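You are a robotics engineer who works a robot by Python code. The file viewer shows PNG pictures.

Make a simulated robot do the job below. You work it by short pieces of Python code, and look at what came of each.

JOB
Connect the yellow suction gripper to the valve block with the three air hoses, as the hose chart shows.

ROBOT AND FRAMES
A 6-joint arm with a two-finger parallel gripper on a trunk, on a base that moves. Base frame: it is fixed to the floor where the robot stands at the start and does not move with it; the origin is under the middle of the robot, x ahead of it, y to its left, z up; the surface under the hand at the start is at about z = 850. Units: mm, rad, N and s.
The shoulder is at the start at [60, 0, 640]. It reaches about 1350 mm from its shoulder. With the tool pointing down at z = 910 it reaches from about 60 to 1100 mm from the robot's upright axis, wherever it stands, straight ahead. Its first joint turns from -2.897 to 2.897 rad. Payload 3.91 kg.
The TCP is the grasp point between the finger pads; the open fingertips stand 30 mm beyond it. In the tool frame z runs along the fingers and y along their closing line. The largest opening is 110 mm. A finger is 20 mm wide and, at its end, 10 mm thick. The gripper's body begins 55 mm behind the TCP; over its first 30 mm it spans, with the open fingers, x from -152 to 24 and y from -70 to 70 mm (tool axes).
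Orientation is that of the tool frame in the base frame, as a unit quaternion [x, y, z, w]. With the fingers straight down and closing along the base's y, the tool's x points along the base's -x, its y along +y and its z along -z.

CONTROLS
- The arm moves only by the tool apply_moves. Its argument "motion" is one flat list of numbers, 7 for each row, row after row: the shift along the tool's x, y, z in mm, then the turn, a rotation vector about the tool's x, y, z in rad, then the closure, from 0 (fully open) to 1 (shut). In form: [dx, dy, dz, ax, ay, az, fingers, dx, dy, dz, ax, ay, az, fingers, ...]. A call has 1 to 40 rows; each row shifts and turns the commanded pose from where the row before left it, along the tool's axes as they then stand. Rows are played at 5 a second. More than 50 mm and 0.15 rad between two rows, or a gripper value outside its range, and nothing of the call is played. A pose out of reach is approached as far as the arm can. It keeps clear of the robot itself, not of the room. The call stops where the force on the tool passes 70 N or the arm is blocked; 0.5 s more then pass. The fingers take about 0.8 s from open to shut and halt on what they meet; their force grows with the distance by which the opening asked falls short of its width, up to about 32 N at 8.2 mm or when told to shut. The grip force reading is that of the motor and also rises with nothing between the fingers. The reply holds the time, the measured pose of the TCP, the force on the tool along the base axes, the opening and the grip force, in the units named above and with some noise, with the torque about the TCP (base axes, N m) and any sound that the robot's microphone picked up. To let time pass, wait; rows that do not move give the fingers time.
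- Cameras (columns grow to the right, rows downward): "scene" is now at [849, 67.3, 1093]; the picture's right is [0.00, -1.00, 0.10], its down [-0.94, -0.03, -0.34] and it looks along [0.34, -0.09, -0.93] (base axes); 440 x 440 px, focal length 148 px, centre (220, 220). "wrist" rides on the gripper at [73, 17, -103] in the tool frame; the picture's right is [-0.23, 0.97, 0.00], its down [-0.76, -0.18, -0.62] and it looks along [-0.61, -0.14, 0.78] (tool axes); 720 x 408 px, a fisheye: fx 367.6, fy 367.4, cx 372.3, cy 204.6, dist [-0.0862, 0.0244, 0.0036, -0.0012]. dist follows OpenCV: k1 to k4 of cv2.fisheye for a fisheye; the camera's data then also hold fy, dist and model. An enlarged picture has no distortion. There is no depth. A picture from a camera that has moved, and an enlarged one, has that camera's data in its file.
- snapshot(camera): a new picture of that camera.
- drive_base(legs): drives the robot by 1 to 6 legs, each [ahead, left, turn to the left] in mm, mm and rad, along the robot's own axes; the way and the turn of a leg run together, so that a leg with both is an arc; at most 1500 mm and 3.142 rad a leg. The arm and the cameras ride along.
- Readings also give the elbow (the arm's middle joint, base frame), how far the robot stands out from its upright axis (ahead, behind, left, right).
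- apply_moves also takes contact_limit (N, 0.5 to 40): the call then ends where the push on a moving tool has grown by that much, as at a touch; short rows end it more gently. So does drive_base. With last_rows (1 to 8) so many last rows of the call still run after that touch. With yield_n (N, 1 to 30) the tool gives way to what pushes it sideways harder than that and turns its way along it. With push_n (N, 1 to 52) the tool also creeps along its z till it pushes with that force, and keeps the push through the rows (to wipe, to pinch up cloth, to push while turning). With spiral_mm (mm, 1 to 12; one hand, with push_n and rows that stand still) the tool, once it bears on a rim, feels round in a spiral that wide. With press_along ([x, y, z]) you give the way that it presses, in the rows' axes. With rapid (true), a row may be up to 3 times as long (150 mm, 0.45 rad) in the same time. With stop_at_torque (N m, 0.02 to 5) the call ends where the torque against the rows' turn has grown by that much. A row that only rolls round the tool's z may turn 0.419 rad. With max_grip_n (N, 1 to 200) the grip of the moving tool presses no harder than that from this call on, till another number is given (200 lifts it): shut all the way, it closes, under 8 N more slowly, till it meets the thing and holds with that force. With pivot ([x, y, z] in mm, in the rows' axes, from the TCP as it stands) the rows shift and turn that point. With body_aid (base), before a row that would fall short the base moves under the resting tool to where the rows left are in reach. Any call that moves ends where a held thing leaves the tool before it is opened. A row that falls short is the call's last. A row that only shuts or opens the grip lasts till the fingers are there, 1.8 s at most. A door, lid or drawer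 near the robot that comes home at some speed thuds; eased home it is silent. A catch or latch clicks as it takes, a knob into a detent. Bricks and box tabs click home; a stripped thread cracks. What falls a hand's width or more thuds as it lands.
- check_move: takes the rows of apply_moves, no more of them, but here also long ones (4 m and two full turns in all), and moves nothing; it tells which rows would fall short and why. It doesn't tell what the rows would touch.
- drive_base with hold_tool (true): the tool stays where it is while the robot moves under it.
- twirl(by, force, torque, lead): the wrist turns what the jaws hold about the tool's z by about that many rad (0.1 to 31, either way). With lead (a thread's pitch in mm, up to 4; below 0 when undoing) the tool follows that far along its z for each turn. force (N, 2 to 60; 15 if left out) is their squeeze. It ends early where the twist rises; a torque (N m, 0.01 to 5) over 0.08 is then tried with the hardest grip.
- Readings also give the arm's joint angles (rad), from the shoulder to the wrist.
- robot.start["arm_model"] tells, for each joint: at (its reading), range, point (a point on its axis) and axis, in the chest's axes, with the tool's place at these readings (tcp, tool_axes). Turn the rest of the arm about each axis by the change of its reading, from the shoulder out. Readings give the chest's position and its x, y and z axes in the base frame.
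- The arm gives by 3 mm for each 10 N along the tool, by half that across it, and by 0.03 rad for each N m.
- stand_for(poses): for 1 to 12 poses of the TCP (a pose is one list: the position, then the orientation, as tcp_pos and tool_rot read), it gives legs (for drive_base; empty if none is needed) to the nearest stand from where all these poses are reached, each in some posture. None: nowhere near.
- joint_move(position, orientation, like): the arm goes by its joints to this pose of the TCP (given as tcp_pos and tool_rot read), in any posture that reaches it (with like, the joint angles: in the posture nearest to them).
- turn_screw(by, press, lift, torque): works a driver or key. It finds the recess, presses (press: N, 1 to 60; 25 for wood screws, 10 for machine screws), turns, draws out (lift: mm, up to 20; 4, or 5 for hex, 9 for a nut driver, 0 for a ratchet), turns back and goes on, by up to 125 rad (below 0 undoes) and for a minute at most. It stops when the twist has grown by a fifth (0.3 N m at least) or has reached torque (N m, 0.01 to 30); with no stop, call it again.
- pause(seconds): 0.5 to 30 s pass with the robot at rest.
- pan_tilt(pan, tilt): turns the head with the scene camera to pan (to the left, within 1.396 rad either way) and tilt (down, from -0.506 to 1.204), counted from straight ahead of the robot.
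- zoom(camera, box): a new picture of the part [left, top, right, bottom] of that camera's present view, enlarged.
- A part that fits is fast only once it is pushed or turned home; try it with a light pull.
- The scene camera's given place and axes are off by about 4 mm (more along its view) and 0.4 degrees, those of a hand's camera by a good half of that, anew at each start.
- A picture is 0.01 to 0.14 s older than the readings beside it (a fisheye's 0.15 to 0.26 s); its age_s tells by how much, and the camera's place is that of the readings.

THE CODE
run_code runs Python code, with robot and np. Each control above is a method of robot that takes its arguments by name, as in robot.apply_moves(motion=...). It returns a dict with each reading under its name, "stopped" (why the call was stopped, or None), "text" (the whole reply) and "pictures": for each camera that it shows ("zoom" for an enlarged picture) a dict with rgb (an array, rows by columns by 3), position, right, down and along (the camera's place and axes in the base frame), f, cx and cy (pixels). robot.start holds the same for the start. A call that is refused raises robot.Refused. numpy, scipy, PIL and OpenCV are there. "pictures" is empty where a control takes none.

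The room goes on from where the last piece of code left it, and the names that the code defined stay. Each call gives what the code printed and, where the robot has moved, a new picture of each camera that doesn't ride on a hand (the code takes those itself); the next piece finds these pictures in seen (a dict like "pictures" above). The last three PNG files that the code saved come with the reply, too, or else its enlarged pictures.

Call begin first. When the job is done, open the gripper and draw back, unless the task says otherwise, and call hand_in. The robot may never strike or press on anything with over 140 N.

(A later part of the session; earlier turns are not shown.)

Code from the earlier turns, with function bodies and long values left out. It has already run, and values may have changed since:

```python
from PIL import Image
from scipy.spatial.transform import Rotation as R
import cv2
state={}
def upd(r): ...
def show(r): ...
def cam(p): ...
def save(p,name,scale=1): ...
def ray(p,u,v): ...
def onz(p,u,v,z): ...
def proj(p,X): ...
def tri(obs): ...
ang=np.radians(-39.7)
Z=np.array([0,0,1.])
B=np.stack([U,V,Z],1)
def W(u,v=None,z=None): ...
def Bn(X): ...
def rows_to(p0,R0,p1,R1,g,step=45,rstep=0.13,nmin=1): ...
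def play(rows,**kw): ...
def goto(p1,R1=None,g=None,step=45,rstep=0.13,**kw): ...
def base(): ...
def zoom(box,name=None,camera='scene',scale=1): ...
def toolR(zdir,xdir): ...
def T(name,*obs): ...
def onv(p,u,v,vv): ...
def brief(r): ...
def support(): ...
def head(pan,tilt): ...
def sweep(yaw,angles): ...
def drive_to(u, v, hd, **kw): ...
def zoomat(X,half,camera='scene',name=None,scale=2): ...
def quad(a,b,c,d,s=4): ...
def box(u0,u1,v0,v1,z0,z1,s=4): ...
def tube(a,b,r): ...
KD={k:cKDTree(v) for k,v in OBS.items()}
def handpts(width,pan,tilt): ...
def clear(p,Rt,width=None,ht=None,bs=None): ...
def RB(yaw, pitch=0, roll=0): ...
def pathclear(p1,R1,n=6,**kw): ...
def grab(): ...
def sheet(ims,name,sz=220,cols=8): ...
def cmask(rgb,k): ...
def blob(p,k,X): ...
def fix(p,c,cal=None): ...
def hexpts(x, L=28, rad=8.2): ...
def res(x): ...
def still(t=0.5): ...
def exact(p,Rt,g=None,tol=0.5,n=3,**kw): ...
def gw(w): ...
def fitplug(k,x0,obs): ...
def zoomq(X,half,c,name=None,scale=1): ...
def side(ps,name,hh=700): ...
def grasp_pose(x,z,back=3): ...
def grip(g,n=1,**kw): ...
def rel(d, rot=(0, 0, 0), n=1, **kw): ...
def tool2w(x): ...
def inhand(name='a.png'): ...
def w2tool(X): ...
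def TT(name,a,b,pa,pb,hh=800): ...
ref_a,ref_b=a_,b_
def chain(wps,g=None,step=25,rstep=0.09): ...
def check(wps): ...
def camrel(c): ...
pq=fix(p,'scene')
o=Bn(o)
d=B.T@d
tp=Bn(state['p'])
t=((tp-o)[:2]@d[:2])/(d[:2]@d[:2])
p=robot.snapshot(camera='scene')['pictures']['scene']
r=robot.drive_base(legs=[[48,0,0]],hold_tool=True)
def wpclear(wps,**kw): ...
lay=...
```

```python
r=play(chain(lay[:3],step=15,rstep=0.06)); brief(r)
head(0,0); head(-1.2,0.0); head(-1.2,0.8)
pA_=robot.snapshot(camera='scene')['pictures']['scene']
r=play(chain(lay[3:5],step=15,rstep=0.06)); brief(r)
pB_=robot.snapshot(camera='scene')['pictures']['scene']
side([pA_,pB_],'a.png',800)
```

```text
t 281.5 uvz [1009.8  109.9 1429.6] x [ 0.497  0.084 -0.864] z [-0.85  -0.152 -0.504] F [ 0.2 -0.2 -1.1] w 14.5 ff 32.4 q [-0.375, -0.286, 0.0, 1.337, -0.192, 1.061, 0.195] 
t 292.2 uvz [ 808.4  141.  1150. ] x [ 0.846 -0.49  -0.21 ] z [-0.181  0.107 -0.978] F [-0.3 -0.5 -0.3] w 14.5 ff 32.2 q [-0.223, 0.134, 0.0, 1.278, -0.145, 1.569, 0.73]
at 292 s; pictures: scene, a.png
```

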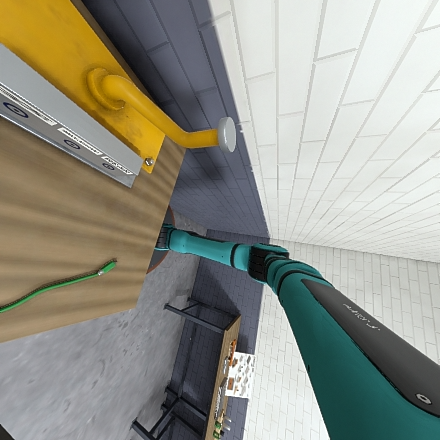

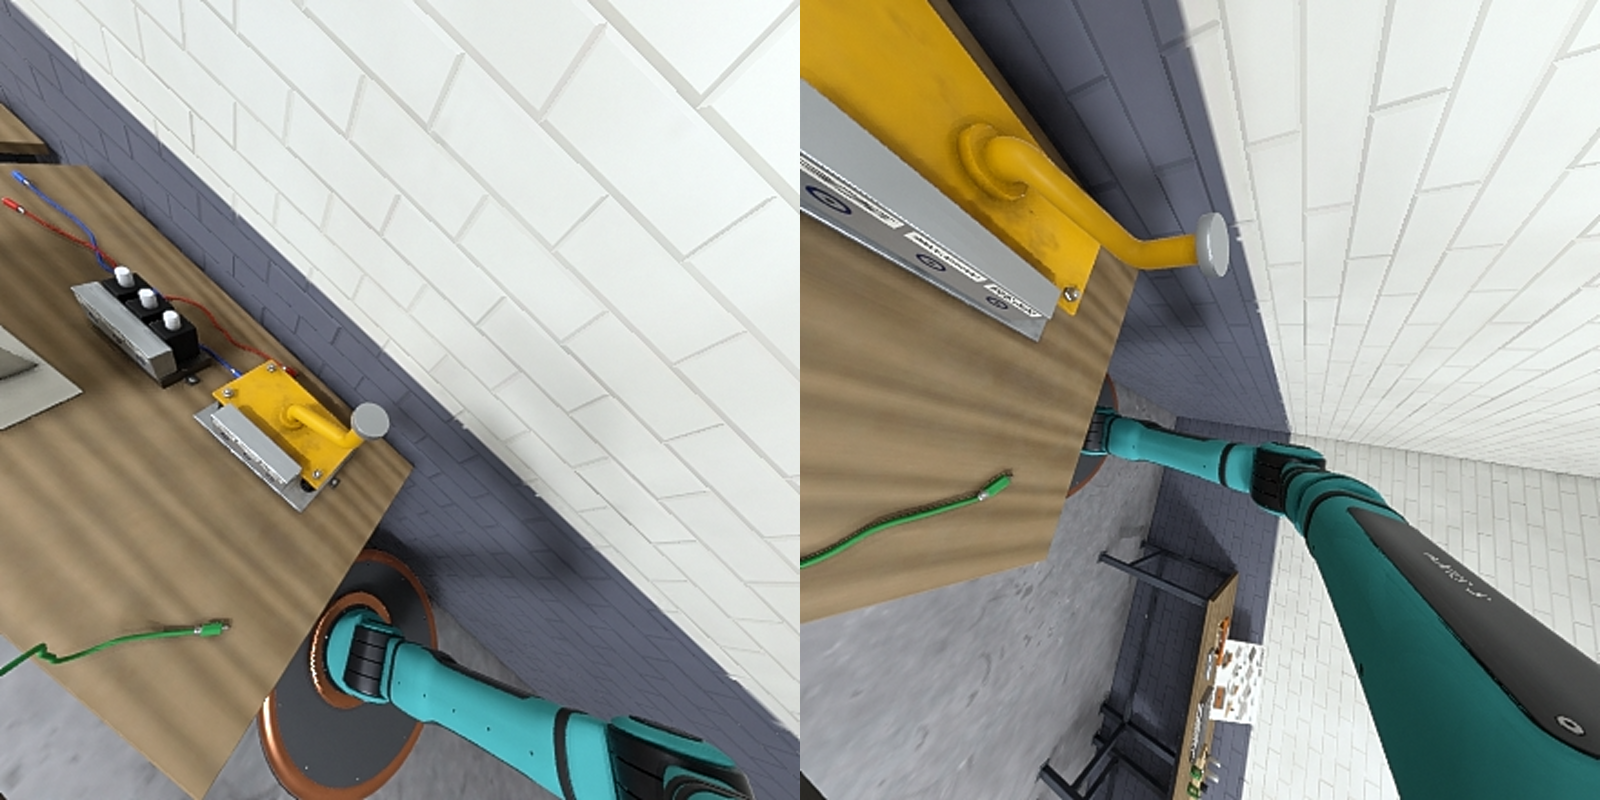

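```python
AM=robot.start['arm_model']; AP=np.array(AM['point']); AX=np.array(AM['axis']); AT=np.array(AM['at'])
def fk(q):
    Rm=np.eye(3); t=np.zeros(3); pts=[]; axs=[]; Ts=[]
    for i in range(7):
        pts.append(Rm@AP[i]+t); axs.append(Rm@AX[i])
        Ri=R.from_rotvec(AX[i]*(q[i]-AT[i])).as_matrix()
        t=t+Rm@(AP[i]-Ri@AP[i]); Rm=Rm@Ri; Ts.append((Rm,t))
    return np.array(pts),np.array(axs),Rm@np.array(AM['tcp'])+t,Rm@np.array(AM['tool_axes']).T
r=state['r']; C=np.array(r['chest axes']); cp=np.array(r['chest position']); print(C)
pts,axs,tcp,Rt=fk(r['joint angles'])
for Cm in (C,C.T): print(Cm@tcp+cp, state['p'])
Cm=C if np.linalg.norm(C@tcp+cp-state['p'])<np.linalg.norm(C.T@tcp+cp-state['p']) else C.T
pw=pts@Cm.T+cp; aw=axs@Cm.T
q=fix(pB_,'scene')
def raydist(q,u,v,a,d):
    o,e=ray(q,u,v); n=np.cross(d,e); n/=np.linalg.norm(n); st=np.linalg.lstsq(np.stack([d,-e],1),o-a,rcond=None)[0]
    off=(o+e*st[1])-(a+d*st[0])
    return round(abs((o-a)@n),1),round(st[0]),np.round(B.T@off/np.linalg.norm(off),2)
for u,v in [(1287,510),(1300,531),(1325,580),(1345,625),(1375,710),(1402,795),(1330,462),(1385,493),(1450,542),(1520,590),(1598,638)]:
    print((u,v),raydist(q,(u-800)*.55,v*.55,pw[5],-aw[4]))
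ud=(pw[2]-pw[1]); ud/=np.linalg.norm(ud)
for u,v in [(1112,453),(1135,459),(1180,472),(1220,484),(1250,492),(1118,418),(1150,427),(1200,438),(1245,446)]:
    print('up',(u,v),raydist(q,(u-800)*.55,v*.55,pw[1],ud))
q=fix(pA_,'scene')
for u,v in [(392,703),(430,722),(490,750),(552,778),(405,642),(450,658),(500,684),(560,708)]:
    print('upA',(u,v))
print(Bn(onz(fix(pB_,'scene'),197*.55,486*.55,857)))
```

```text
[[-0.764  0.645 -0.004]
 [-0.645 -0.764 -0.001]
 [-0.003  0.002  1.   ]]
[ 1453.882 -1388.516  1153.222] [1292.1 -512.9 1150. ]
[1295.005 -515.718 1152.576] [1292.1 -512.9 1150. ]
(1287, 510) (np.float64(57.7), 419, array([-0.07, -0.36, -0.93]))
(1300, 531) (np.float64(49.1), 354, array([-0.06, -0.42, -0.91]))
(1325, 580) (np.float64(41.9), 261, array([-0.04, -0.47, -0.88]))
(1345, 625) (np.float64(39.9), 215, array([-0.04, -0.48, -0.88]))
(1375, 710) (np.float64(41.0), 166, array([-0.04, -0.47, -0.88]))
(1402, 795) (np.float64(42.4), 138, array([-0.04, -0.46, -0.89]))
(1330, 462) (np.float64(44.9), 544, array([-0.12,  0.89,  0.43]))
(1385, 493) (np.float64(48.6), 321, array([-0.13,  0.9 ,  0.41]))
(1450, 542) (np.float64(43.8), 227, array([-0.12,  0.89,  0.44]))
(1520, 590) (np.float64(43.2), 180, array([-0.12,  0.89,  0.45]))
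(1598, 638) (np.float64(44.3), 152, array([-0.12,  0.89,  0.44]))
up (1112, 453) (np.float64(54.8), 100, array([-0.05, -1.  , -0.04]))
up (1135, 459) (np.float64(53.5), 190, array([-0.05, -1.  , -0.04]))
up (1180, 472) (np.float64(54.1), 339, array([-0.05, -1.  , -0.04]))
up (1220, 484) (np.float64(55.5), 447, array([-0.05, -1.  , -0.04]))
up (1250, 492) (np.float64(54.5), 516, array([-0.05, -1.  , -0.04]))
up (1118, 418) (np.float64(46.8), 83, array([-0.13,  0.99,  0.01]))
up (1150, 427) (np.float64(38.3), 210, array([-0.11,  0.99,  0.01]))
up (1200, 438) (np.float64(34.8), 371, array([-0.11,  0.99,  0.01]))
up (1245, 446) (np.float64(36.3), 486, array([-0.11,  0.99,  0.01]))
upA (392, 703)
upA (430, 722)
upA (490, 750)
upA (552, 778)
upA (405, 642)
upA (450, 658)
upA (500, 684)
upA (560, 708)
[1111.89   130.503  857.   ]
at 292 s; pictures: none, as the robot has not moved
```

```python
def clear(p,Rt,width=None,ht=None,bs=None,bh=None,lim=30):
    if width is None: width=state['r']['gripper_width']
    if ht is None: ht=state['r']['head pan, tilt']
    if bs is None: bs=Bn([*base()[:2],0])
    if bh is None: bh=base()[2]-ang
    pb=Bn(p); Rb=B.T@Rt.as_matrix()
    parts={k:(v@Rb.T+pb,0) for k,v in handpts(width,*ht).items()}
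    wc=pb-205*Rb[:,2]
    sh=np.array([bs[0]+59*np.cos(bh),bs[1]+59*np.sin(bh),640]); d=wc-sh; L=np.linalg.norm(d[:2]); hd=np.array([d[0],d[1],0])/L; D=np.linalg.norm(d)
    el0=np.arctan2(d[2],L); A=np.arccos(np.clip((594.5**2+D*D-549**2)/(2*594.5*D),-1,1))+el0
    el=sh+594.5*(np.cos(A)*hd+np.sin(A)*Z)
    A2=A+np.radians(4.3); up=sh+593*(np.cos(A2)*hd+np.sin(A2)*Z)
    fd=(el-wc); fa=np.arctan2(fd[2],-(fd@hd))+np.radians(4.8); fe=wc+547*(-np.cos(fa)*hd+np.sin(fa)*Z)
    parts['wrist']=(np.array([wc,wc+50*Rb[:,2]]),60)
    parts['fore']=(np.linspace(fe,wc,60),44); parts['upper']=(np.linspace(sh,up,60),52); parts['elbow']=(el[None],75)
    out={}
    for k,(pts,rad) in parts.items():
        for o,t in KD.items():
            dd=t.query(pts,distance_upper_bound=rad+lim+1)[0].min()-rad
            if dd<lim: out[k+'-'+o]=round(float(dd))
    return out
head(-1.39,0.6)
def safe(X,Rt,lim=8,step=15,ex=False,**kw):
    c=pathclear(W(X),Rt,n=8); c2={k:v for k,v in c.items() if not k.startswith('finger')}
    if c2 and min(c2.values())<lim: raise Exception('too close %s'%c)
    r=exact(W(X),Rt,step=step,rstep=0.07,**kw) if ex else goto(W(X),Rt,step=step,rstep=0.07,**kw)
    if c: print(c)
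    brief(r); return r
safe((770,200,1030),RB(120)); safe((740,270,970),RB(100))
safe((700,285,950),RB(90)); still()
w=robot.snapshot(camera='wrist')['pictures']['wrist']; save(w,'a.png',1.5)
PORT={'BLOW':[531,343.8,915],'VAC1':[592,343.8,915],'VAC2':[653,343.8,915],'FRONT':[876,343.8,915],'RELEASE':[937,343.8,915],'REAR':[998,343.8,915]}
PORT={k:np.array(v,float) for k,v in PORT.items()}
v1=zoomq(W(PORT['VAC2']),70,'wrist','b.png')
```

```text
t 295.9 uvz [ 769.4  202.1 1030.5] x [ 0.504 -0.863  0.001] z [ 0.002 -0.    -1.   ] F [ 0.2  0.2 -0.5] w 14.5 ff 32.0 q [-0.089, 0.218, 0.0, 1.382, 0.002, 1.539, 1.122] 
t 298.3 uvz [740.2 268.4 970.6] x [ 0.177 -0.984 -0.002] z [-0.004  0.001 -1.   ] F [ 0.1 -0.2 -1.1] w 14.5 ff 31.9 q [0.003, 0.262, 0.0, 1.433, 0.0, 1.44, 1.381] 
{'body-chart': 27}
t 299.6 uvz [699.7 284.1 950.1] x [-0.002 -1.    -0.001] z [ 0.003  0.001 -1.   ] F [-0.3 -0.7 -0.6] w 14.5 ff 32.5 q [0.023, 0.339, 0.0, 1.361, 0.0, 1.44, 1.539]
at 300 s; pictures: scene, a.png, b.png
```

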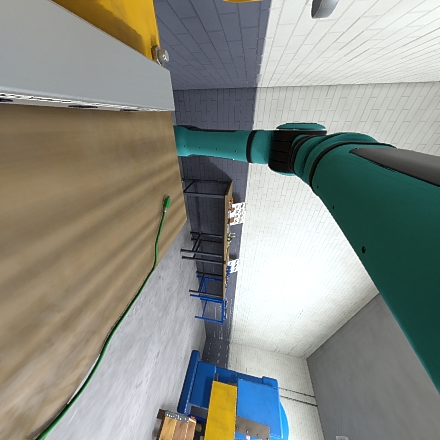

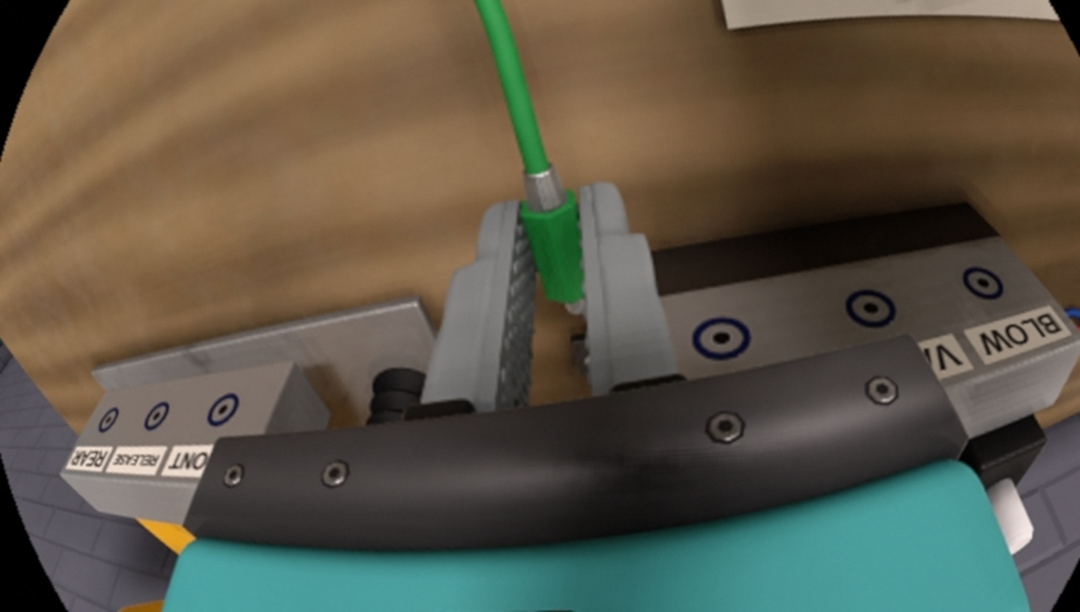

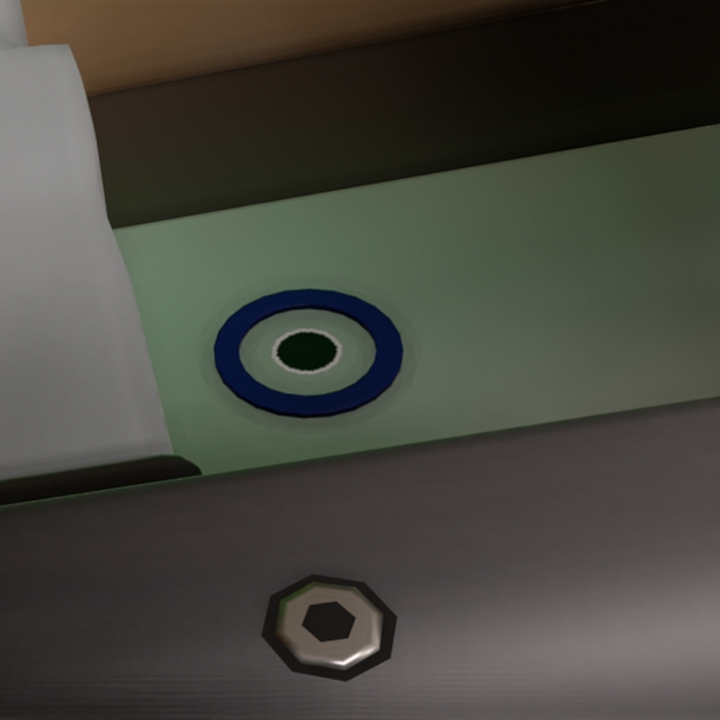

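```python
def findport(p,X):
    f=cv2.GaussianBlur(p['rgb'].astype(np.float32),(0,0),1.2); r,g,b=f[...,0],f[...,1],f[...,2]
    m=((b>1.5*r+5)&(b>1.35*g+2)).astype(np.uint8)
    cs,hi=cv2.findContours(m,cv2.RETR_CCOMP,cv2.CHAIN_APPROX_NONE); uv=proj(p,X)[0]; best=None
    for c,hh in zip(cs,hi[0] if hi is not None else []):
        if hh[3]>=0 and cv2.contourArea(c)>300:
            mm=np.zeros_like(m); cv2.drawContours(mm,[c],-1,1,-1); mm=cv2.erode(mm,np.ones((7,7),np.uint8))>0
            lum=f.sum(2); lo=np.percentile(lum[mm],4); hi_=np.percentile(lum[mm],60)
            d=mm&(lum<(lo+hi_)/2); ys,xs=np.nonzero(d); ce=np.array([xs.mean(),ys.mean()])+0.5
            if best is None or np.linalg.norm(ce-uv)<np.linalg.norm(best-uv): best=ce
    if best is None or np.linalg.norm(best-uv)*np.linalg.norm(X-p['position'])/p['f']>20: return None
    return best
pobs={k:[] for k in PORT}
def lookports(keys=PORT):
    still(); p=robot.snapshot(camera='wrist')['pictures']['wrist']; q=fix(p,'wrist')
    for k in keys:
        u,v=proj(q,W(PORT[k]))[0]
        if not(60<u<660 and 50<v<300) or np.linalg.norm(W(PORT[k])-q['position'])>300: continue
        zz=fix(zoom([u-45,v-45,u+45,v+45],camera='wrist'),'wrist'); c=findport(zz,W(PORT[k]))
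        if c is not None: pobs[k].append((zz,c[0],c[1])); print('  ',k,np.round(onv(zz,c[0],c[1],PORT[k][1]),1))
lookports()
safe((700,305,965),RB(90)); lookports()
safe((622,300,945),RB(90)); lookports()
safe((690,305,935),RB(80)); lookports()
safe((745,270,950),RB(115)); lookports()
safe((770,250,940),RB(90,20)); lookports()
safe((830,280,950),RB(80,10)); lookports()
safe((760,290,960),RB(90,0)); lookports()
for k,o in pobs.items():
    if len(o)>1: X,e=tri(o); print(k,Bn(X),e)
```

```text
BLOW [533.4 343.8 915.4]
   VAC1 [593.9 343.8 915.1]
   VAC2 [654.6 343.8 915.3]
   FRONT [874.8 343.8 914.7]
{'body-chart': 26, 'finger-valve': 27}
t 301.5 uvz [700.1 307.1 964.5] x [ 0.002 -1.    -0.   ] z [ 0.004  0.    -1.   ] F [-0.9 -0.1  0.3] w 14.5 ff 32.6 q [0.051, 0.339, 0.0, 1.333, 0.0, 1.466, 1.511] 
   BLOW [532.4 343.8 915. ]
   VAC1 [593.  343.8 914.4]
   VAC2 [654.2 343.8 914.7]
   FRONT [875.4 343.8 914.1]
{'finger-valve': 25, 'body-chart': 13, 'head-valve': 21, 'wrist-chart': 29}
t 303.8 uvz [620.7 299.3 944.4] x [ 0.002 -1.    -0.003] z [-0.001  0.003 -1.   ] F [-0.4 -0.2  0. ] w 14.5 ff 31.9 q [0.037, 0.485, 0.0, 1.147, -0.002, 1.503, 1.525] 
   BLOW [532.  343.8 911.6]
{'body-chart': 16, 'head-valve': 20, 'wrist-chart': 29, 'finger-valve': 23, 'body-valve': 24}
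t 305.8 uvz [691.9 304.9 935.3] x [-0.173 -0.985  0.   ] z [-0.004  0.    -1.   ] F [-0.7 -1.4  0.3] w 14.5 ff 31.7 q [0.049, 0.354, 0.0, 1.367, -0.002, 1.415, 1.688] 
   VAC1 [591.8 343.8 911.7]
   VAC2 [653.8 343.8 911.7]
{'finger-valve': 29, 'body-chart': 28, 'body-valve': 29}
t 308.5 uvz [743.8 269.  949.8] x [ 0.416 -0.909  0.004] z [-0.003 -0.005 -1.   ] F [-0.   0.4  0.6] w 14.5 ff 31.6 q [0.005, 0.258, 0.0, 1.475, 0.005, 1.403, 1.127] 
   FRONT [876.2 343.8 914.6]
   RELEASE [936.6 343.8 914.5]
t 311.1 uvz [770.4 250.4 940.1] x [ 0.001 -0.94  -0.341] z [ 0.001  0.341 -0.94 ] F [ 0.2 -0.2 -0.3] w 14.5 ff 31.7 q [-0.117, 0.227, 0.0, 1.557, -0.351, 1.405, 1.745] 
   VAC1 [593.1 343.8 914. ]
   VAC2 [653.9 343.8 913.9]
   FRONT [875.5 343.8 913. ]
   RELEASE [935.6 343.8 912.7]
t 313.1 uvz [828.9 280.4 951.2] x [-0.166 -0.97  -0.18 ] z [ 0.033  0.177 -0.984] F [ 0.5  0.7 -1.1] w 14.5 ff 32.1 q [-0.031, 0.127, 0.0, 1.649, -0.18, 1.401, 1.798] 
   RELEASE [935.9 343.8 912. ]
   REAR [996.2 343.8 911.8]
t 315.1 uvz [761.4 291.  959.4] x [-0.002 -1.    -0.001] z [-0.006  0.001 -1.   ] F [ 0.3 -0.   0.4] w 14.5 ff 32.1 q [0.033, 0.227, 0.0, 1.497, 0.0, 1.408, 1.532] 
   VAC1 [592.8 343.8 913.6]
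   VAC2 [653.9 343.8 913.6]
   FRONT [876.8 343.8 913.1]
   RELEASE [937.3 343.8 912.9]
BLOW [533.116 343.063 914.832] [0.96, 0.76, 1.61]
VAC1 [593.133 343.538 914.051] [1.04, 0.42, 1.44, 0.14, 0.08]
VAC2 [654.152 343.595 914.049] [1.07, 0.55, 1.42, 0.09, 0.12]
FRONT [876.795 344.758 912.979] [0.53, 0.11, 0.63, 0.84, 0.77]
RELEASE [936.037 343.543 913.268] [1.33, 0.75, 1.05, 0.58]
at 316 s; pictures: scene, 393_zoom.png, 394_zoom.png, 395_zoom.png
```

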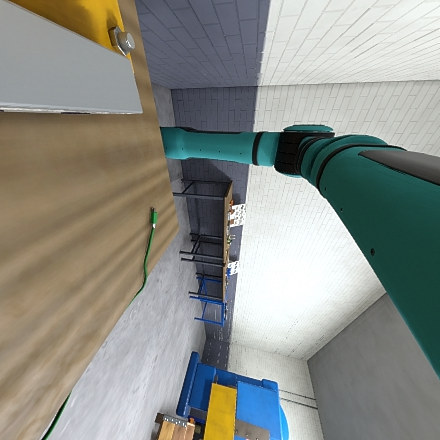

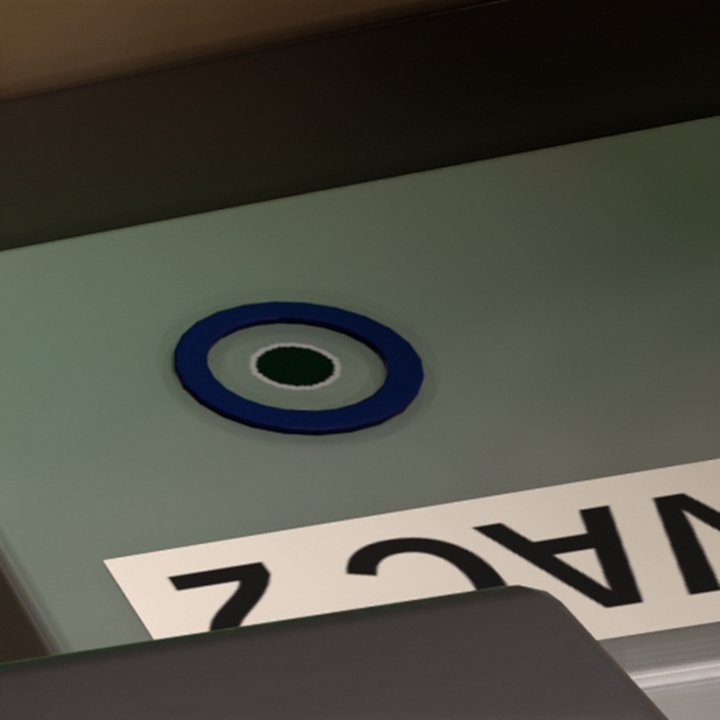

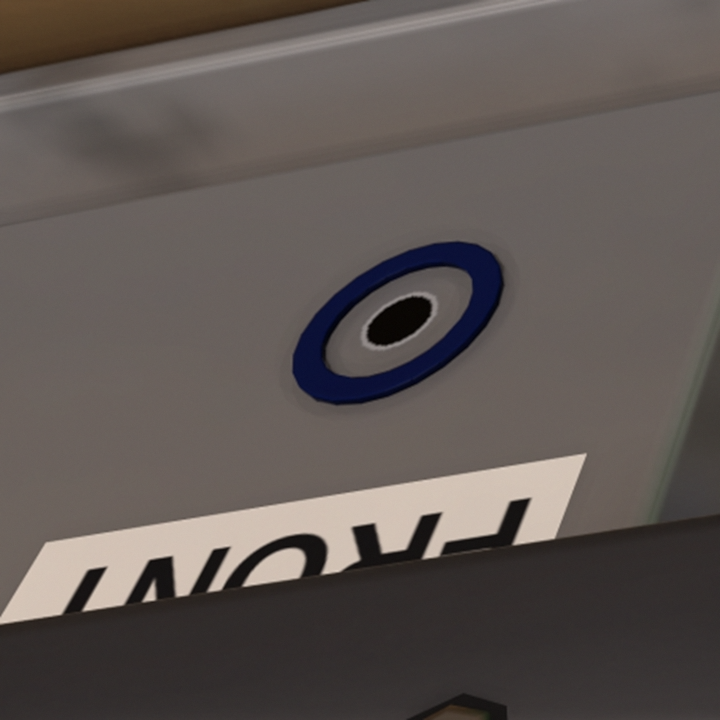

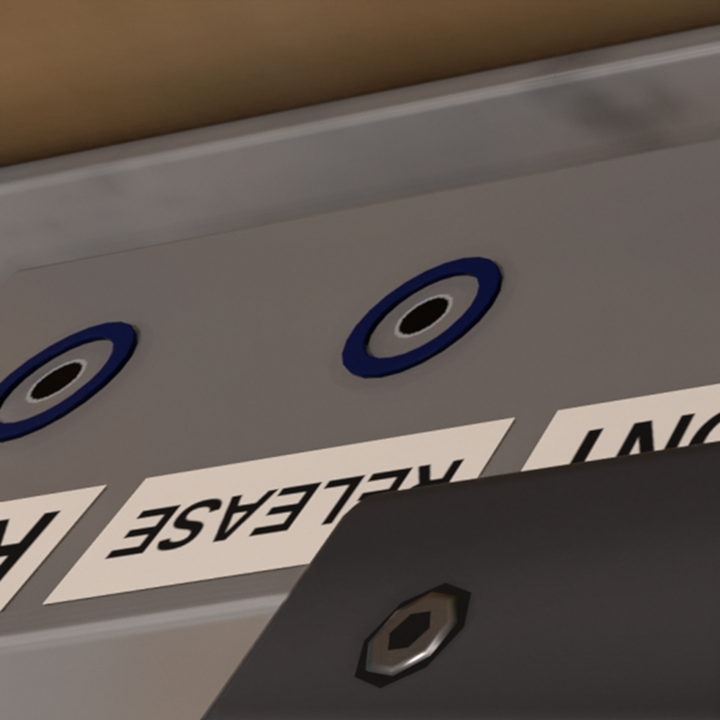

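```python
for k,u in zip(PORT,[533.2,593.3,653.8,876.3,936.3,996.5]): PORT[k]=np.array([u,343.7,913.7])
def camM(q): return np.stack([q['right'],q['down'],q['along']],1)
def incam(q,X): return camM(q).T@(X-q['position'])
def fromcam(q,c): return q['position']+camM(q)@c
Xt,_=tri([(ref_a,404*.55,173*.55),(ref_b,421*.9,595*.9)])
tipc=incam(ref_b,Xt); tipt=np.array([-27.7,0,23.3])
def tcp_for(tip,Rt): return Bn(W(tip)-Rt.apply(tipt))
Ri=RB(90)
safe((700,300,942),Ri)
safe(tcp_for(PORT['VAC2']+[0,-7,0],Ri),Ri,ex=True)
def viewpin(key,name='a.png',half=45):
    still(); w=fix(robot.snapshot(camera='wrist')['pictures']['wrist'],'wrist')
    u,v=proj(w,fromcam(w,tipc))[0]
    z=fix(zoom([u-half,v-half,u+half,v+half],camera='wrist'),'wrist')
    tip=Bn(fromcam(z,tipc)); im=z['rgb'].copy()
    hit=np.array([tip[0],PORT[key][1],tip[2]])
    for X,c in ((tip,(255,0,0)),(hit,(255,255,0)),(PORT[key],(0,255,255))):
        a,b=proj(z,W(X))[0]; cv2.drawMarker(im,(int(a),int(b)),c,cv2.MARKER_CROSS,14,1)
    Image.fromarray(np.hstack([im,cv2.resize(w['rgb'][:,156:564],(720,720))])).save(name); print('tip',tip); return z,tip
z,tip=viewpin('VAC2')
```

```text
t 317.1 uvz [700.2 298.2 941.3] x [-0.002 -1.    -0.002] z [-0.004  0.002 -1.   ] F [ 0.  -0.6  0.1] w 14.5 ff 31.9 q [0.042, 0.337, 0.0, 1.377, 0.0, 1.417, 1.524] 
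{'body-chart': 21, 'head-valve': 18, 'finger-valve': 23, 'body-valve': 28}
t 321.6 uvz [653.3 309.3 937.4] x [-0.002 -1.     0.   ] z [ 0.  0. -1.] F [ 0.3  0.5 -0.5] w 14.5 ff 32.3 q [0.049, 0.422, 0.0, 1.258, 0.0, 1.454, 1.515] 
tip [654.479 334.122 912.468]
at 322 s; pictures: scene, a.png
```

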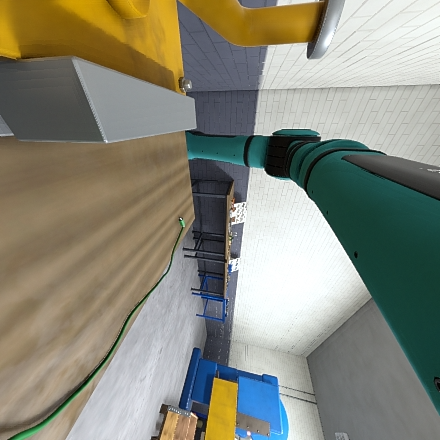

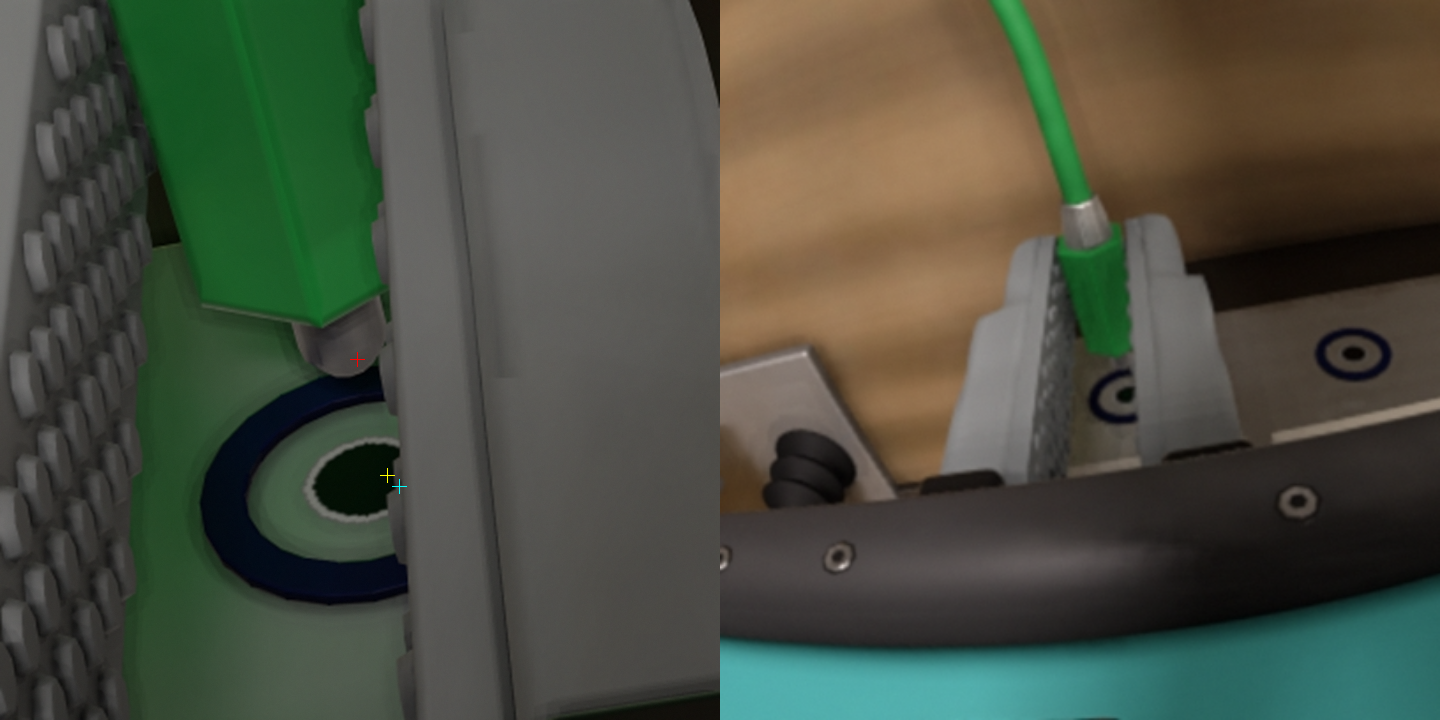

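```python
r=rel([0.3,6,0.3],n=4,contact_limit=4); brief(r)
z,tip=viewpin('VAC2','a.png')
r=rel([0,14,0],n=14,contact_limit=5); brief(r); r=still(); brief(r)
z,tip=viewpin('VAC2','b.png')
```

```text
t 323.3 uvz [654.1 313.4 937.3] x [-0.002 -1.     0.   ] z [ 0.  0. -1.] F [-0.2 -0.6 -0.7] w 14.5 ff 32.1 q [0.056, 0.424, 0.0, 1.257, 0.0, 1.456, 1.51] 
tip [654.936 339.808 913.453]
STOPPED stopped in row 6: the force on the tool changed by as much as was asked; the commanded pose now lies on the row's line, as far along as the tool got
t 325.4 uvz [655.3 317.9 937.9] x [-0.002 -1.    -0.003] z [-0.001  0.003 -1.   ] F [2.9 0.4 0.6] w 14.5 ff 31.7 q [0.059, 0.424, 0.0, 1.255, -0.002, 1.459, 1.508] ["stopped in row 6: the force on the tool changed by as much as was asked; the commanded pose now lies on the row's line, as far along as the tool got"]
t 326.0 uvz [655.3 317.7 937.8] x [-0.002 -1.    -0.002] z [ 0.005  0.002 -1.   ] F [ 4.2 -0.8  3. ] w 14.5 ff 32.3 q [0.059, 0.428, 0.0, 1.251, -0.005, 1.464, 1.504] ['mean force: [2.73, -2.35, 1.91]']
tip [655.434 343.573 914.54 ]
at 327 s; pictures: scene, a.png, b.png
```

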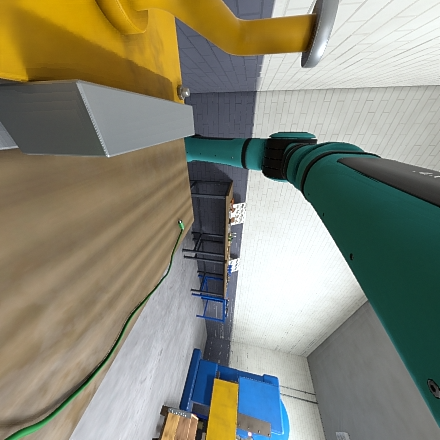

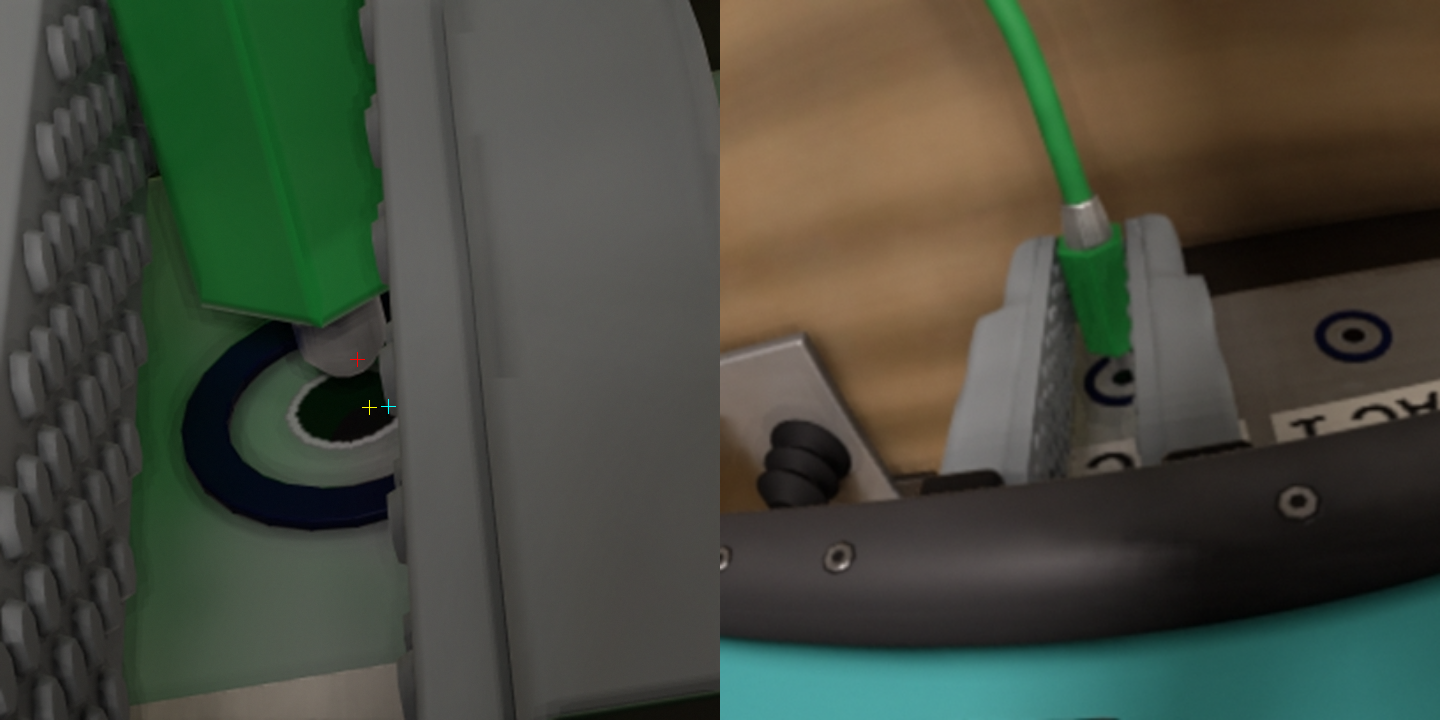

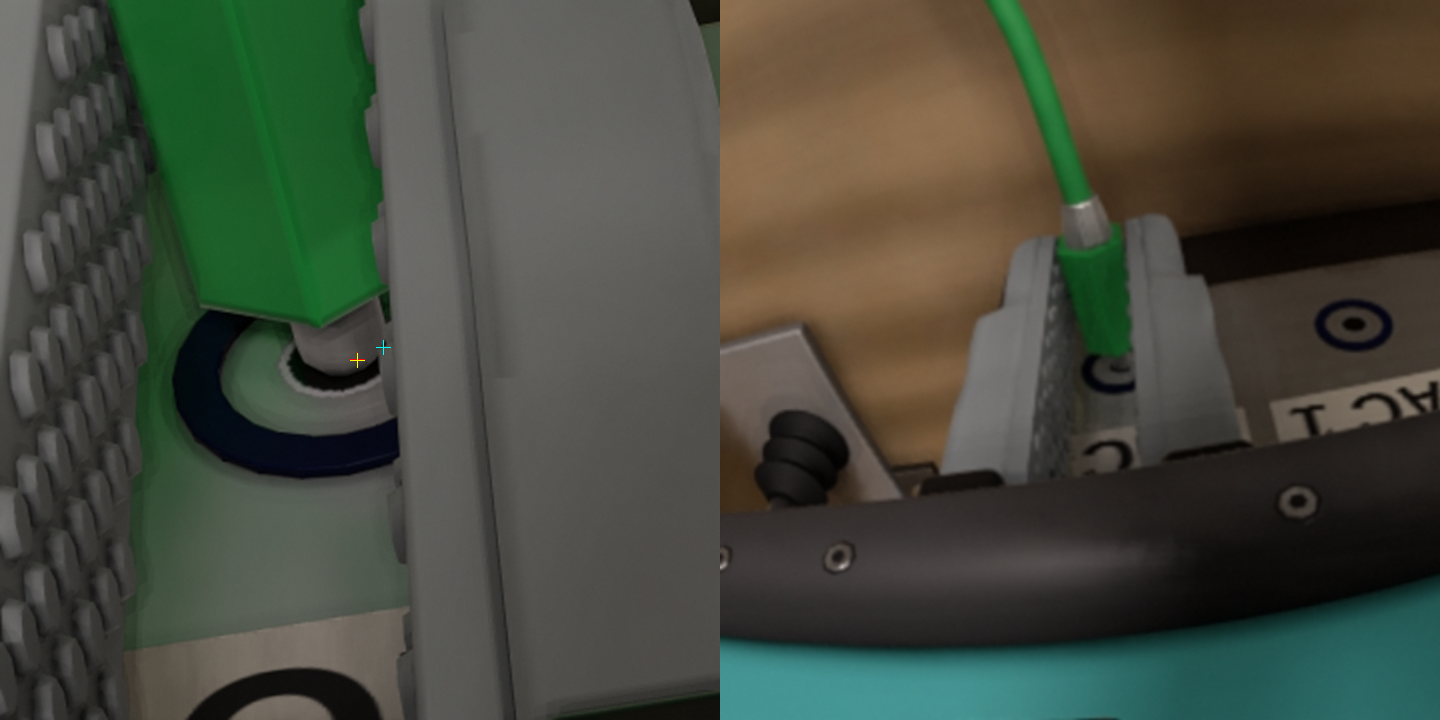

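```python
import re
def ft(n=4):
    F=[];Tq=[]
    for i in range(n):
        r=still(0.5); m=re.search(r'mean force: \[(.*?)\]',r['text']); F.append([float(x) for x in m.group(1).split(',')]); Tq.append(r['wrist_torque'])
    F=B.T@np.mean(F,0); Tq=B.T@np.mean(Tq,0); print('pos',np.round(Bn(state['p']),1),'F',np.round(F,2),'T',np.round(Tq,3)); return F,Tq
ft(8); print(state['r'].keys())
```

```text
pos [655.1 317.4 937.8] F [4.72 0.85 1.65] T [ 0.074 -0.112 -0.128]
dict_keys(['stopped', 'text', 'time', 'tcp_pos', 'tool_rot', 'wrist_force', 'mean force', 'wrist_torque', 'gripper_width', 'finger_force', 'joint angles', 'elbow', 'robot x, y, heading', 'stands out', 'chest position', 'chest axes', 'head pan, tilt', 'pictures'])
at 331 s; pictures: scene
```

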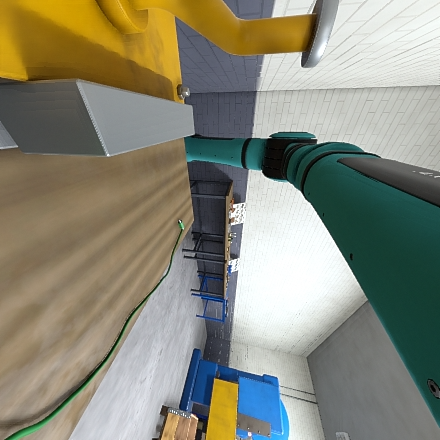

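```python
def Fb(r): return B.T@np.array(r.get('mean force',r['wrist_force']))
def pushin(maxF=22,maxd=16,step=1.0):
    tot=0
    F=Fb(still())
    while tot<maxd:
        d=np.array([np.clip(F[0]*0.1,-.5,.5),step,np.clip(F[2]*0.15,-.5,.5)])
        r=rel(d); ex=[l for l in r['text'].split('\n') if 'sound' in l or 'click' in l or 'heard' in l]
        r=still(); F=Fb(r); tot+=step
        ex+=[l for l in r['text'].split('\n') if 'sound' in l or 'click' in l or 'heard' in l]
        print(tot,np.round(Bn(state['p']),1),np.round(F,1),ex)
        if -F[1]>maxF or abs(F[0])>15 or abs(F[2])>15: break
pushin(maxF=15,maxd=12)
z,tip=viewpin('VAC2','a.png')
```

```text
1.0 [655.1 317.4 937.8] [ 5.2 -2.6  1.7] []
2.0 [655.4 318.3 937.9] [ 1.5 -1.9  1.4] []
3.0 [655.5 318.4 938. ] [ 0.4 -3.8  1.5] []
4.0 [655.5 319.1 938. ] [ 0.3 -5.5  1.8] []
5.0 [655.6 319.7 938.1] [ 0.5 -5.7 -0.5] []
6.0 [655.6 320.3 938.1] [ 0.8 -8.   1.6] []
7.0 [654.3 320.9 938.5] [ 1.3 -9.  -0.4] []
8.0 [654.3 321.  938.5] [ 0.8 -9.6  1. ] []
9.0 [654.4 320.4 939.7] [  2.  -11.   -0.7] []
10.0 [654.5 320.6 939.7] [  1.7 -11.8   1.3] []
11.0 [656.  324.7 938.3] [ -1.  -12.9   0.8] []
12.0 [655.5 324.7 939.4] [-2.6 -9.5 -0.8] ['heard: snap']
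tip [654.785 351.002 913.526]
at 343 s; pictures: scene, a.png
```

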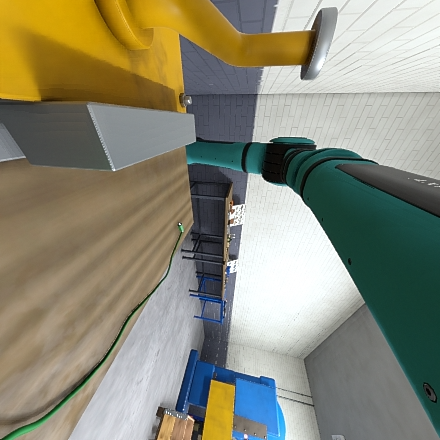

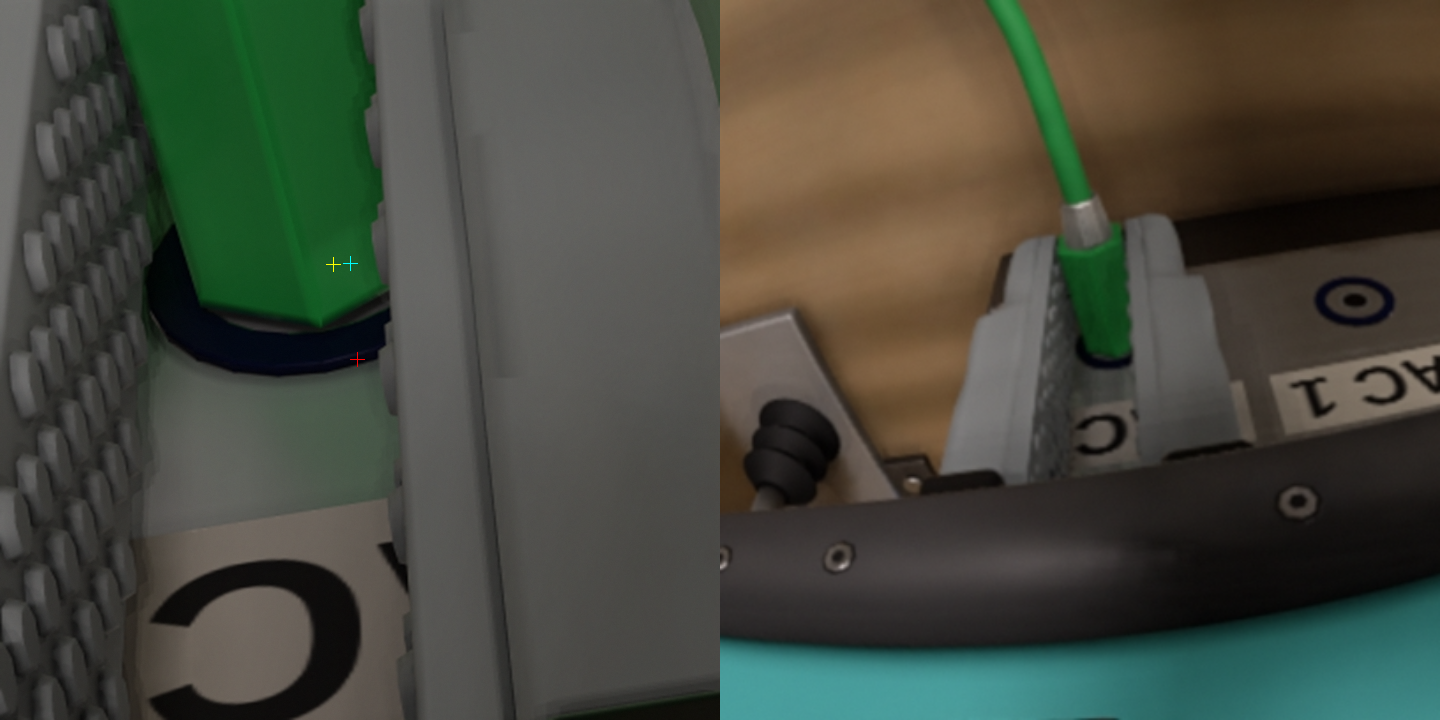

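```python
pushin(maxF=16,maxd=5)
def pulltest(Fp=5,maxd=12):
    F=Fb(still())
    for i in range(maxd):
        d=np.array([np.clip(F[0]*0.1,-.5,.5),-1.0,np.clip(F[2]*0.15,-.5,.5)])
        r=rel(d); ex=[l for l in r['text'].split('\n') if 'heard' in l]; r=still(); F=Fb(r)
        print('pull',i+1,np.round(Bn(state['p']),1),np.round(F,1),ex)
        if F[1]>Fp: return True
    return False
print(pulltest())
z,tip=viewpin('VAC2','a.png')
```

```text
1.0 [655.1 324.8 937.9] [ 1.  -9.9 -0.8] []
2.0 [655.3 325.4 937.8] [ -1.4 -12.4   1.4] []
3.0 [655.  325.8 938.8] [ -1.8 -13.9  -0.8] []
4.0 [654.9 325.9 938.8] [  2.  -17.1  -0.9] []
pull 1 [654.9 325.8 938.8] [ -1.3 -15.3  -0.8] []
pull 2 [654.9 325.8 938.8] [ -1.7 -14.6  -0.8] []
pull 3 [654.9 325.7 938.7] [  0.7 -10.2   0.7] []
pull 4 [654.9 325.7 938.7] [ 1.7 -9.4  1.3] []
pull 5 [654.9 325.7 938.7] [ 1.3 -7.1 -0.9] []
pull 6 [654.9 325.7 938.6] [ 0.7 -4.8 -1. ] []
pull 7 [654.8 325.6 938.6] [ 0.3 -1.1 -1.4] []
pull 8 [654.8 325.6 938.6] [-0.2  1.8 -1.4] []
pull 9 [654.9 325.5 938.5] [-0.3  4.9 -1.9] []
pull 10 [654.9 325.5 938.4] [-0.7  8.4 -0.2] []
True
tip [654.149 350.961 915.489]
at 356 s; pictures: scene, a.png
```

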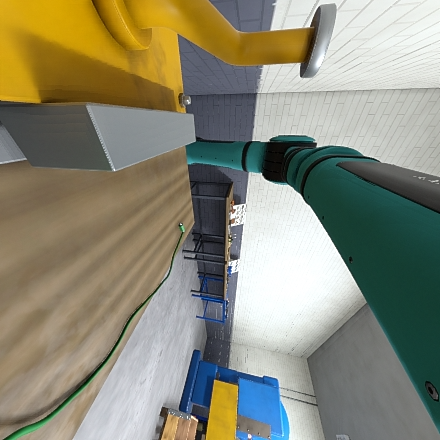

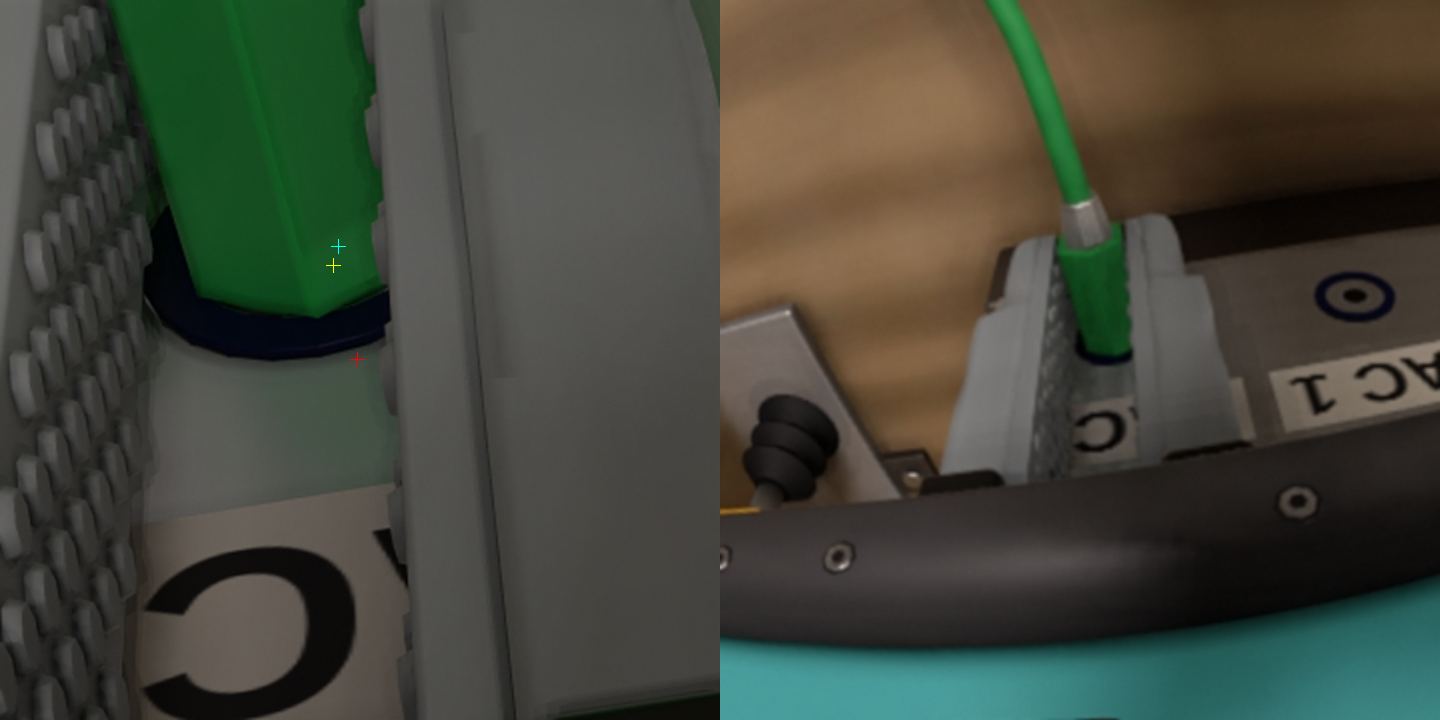

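```python
r=rel([0,2.5,0]); r=still(); print(Fb(r))
r=grip(gw(32),3); brief(r)
safe((655,322,970),Ri); safe((720,305,975),Ri); still()
save(robot.snapshot(camera='wrist')['pictures']['wrist'],'a.png',1.5)
safe((820,230,1080),RB(90)); head(-1.39,0); head(0,0)
safe((900,60,1180),RB(90)); still()
p=robot.snapshot(camera='scene')['pictures']['scene']; save(p,'b.png',2); top=fix(p,'scene')
```

```text
[-3.532  4.333  0.22 ]
t 358.4 uvz [655.4 325.7 938.3] x [ 0.006 -1.     0.   ] z [ 0.  0. -1.] F [-0.2 -0.1 -0.7] w 31.5 ff 0.0 q [0.072, 0.424, 0.0, 1.253, 0.0, 1.461, 1.485] ['mean force: [-0.42, 0.12, -0.53]']
{'finger-valve': 6, 'head-valve': 23, 'body-chart': 21}
t 359.5 uvz [656.3 320.4 970.8] x [-0.004 -1.    -0.   ] z [ 0.004  0.    -1.   ] F [1.  0.5 0.3] w 31.5 ff 0.0 q [0.066, 0.424, 0.0, 1.196, 0.0, 1.52, 1.499] 
{'finger-valve': 14, 'body-chart': 16}
t 360.9 uvz [719.6 306.4 974.4] x [-0.004 -1.    -0.001] z [ 0.003  0.001 -1.   ] F [ 0.6  0.2 -0.2] w 31.5 ff 0.1 q [0.052, 0.304, 0.0, 1.367, 0.0, 1.468, 1.513] 
t 364.0 uvz [ 820.1  229.5 1079.5] x [ 0.005 -1.    -0.003] z [-0.007  0.003 -1.   ] F [-0.1  0.1 -0.1] w 31.5 ff 0.0 q [-0.052, 0.129, 0.0, 1.407, -0.003, 1.597, 1.609] 
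t 371.1 uvz [ 900.5   59.9 1178.9] x [-0.002 -1.     0.004] z [ 0.003 -0.004 -1.   ] F [ 0.8 -0.3 -0.3] w 31.5 ff 0.0 q [-0.332, 0.086, 0.0, 1.271, 0.002, 1.784, 1.899]
at 372 s; pictures: scene, a.png, b.png
```

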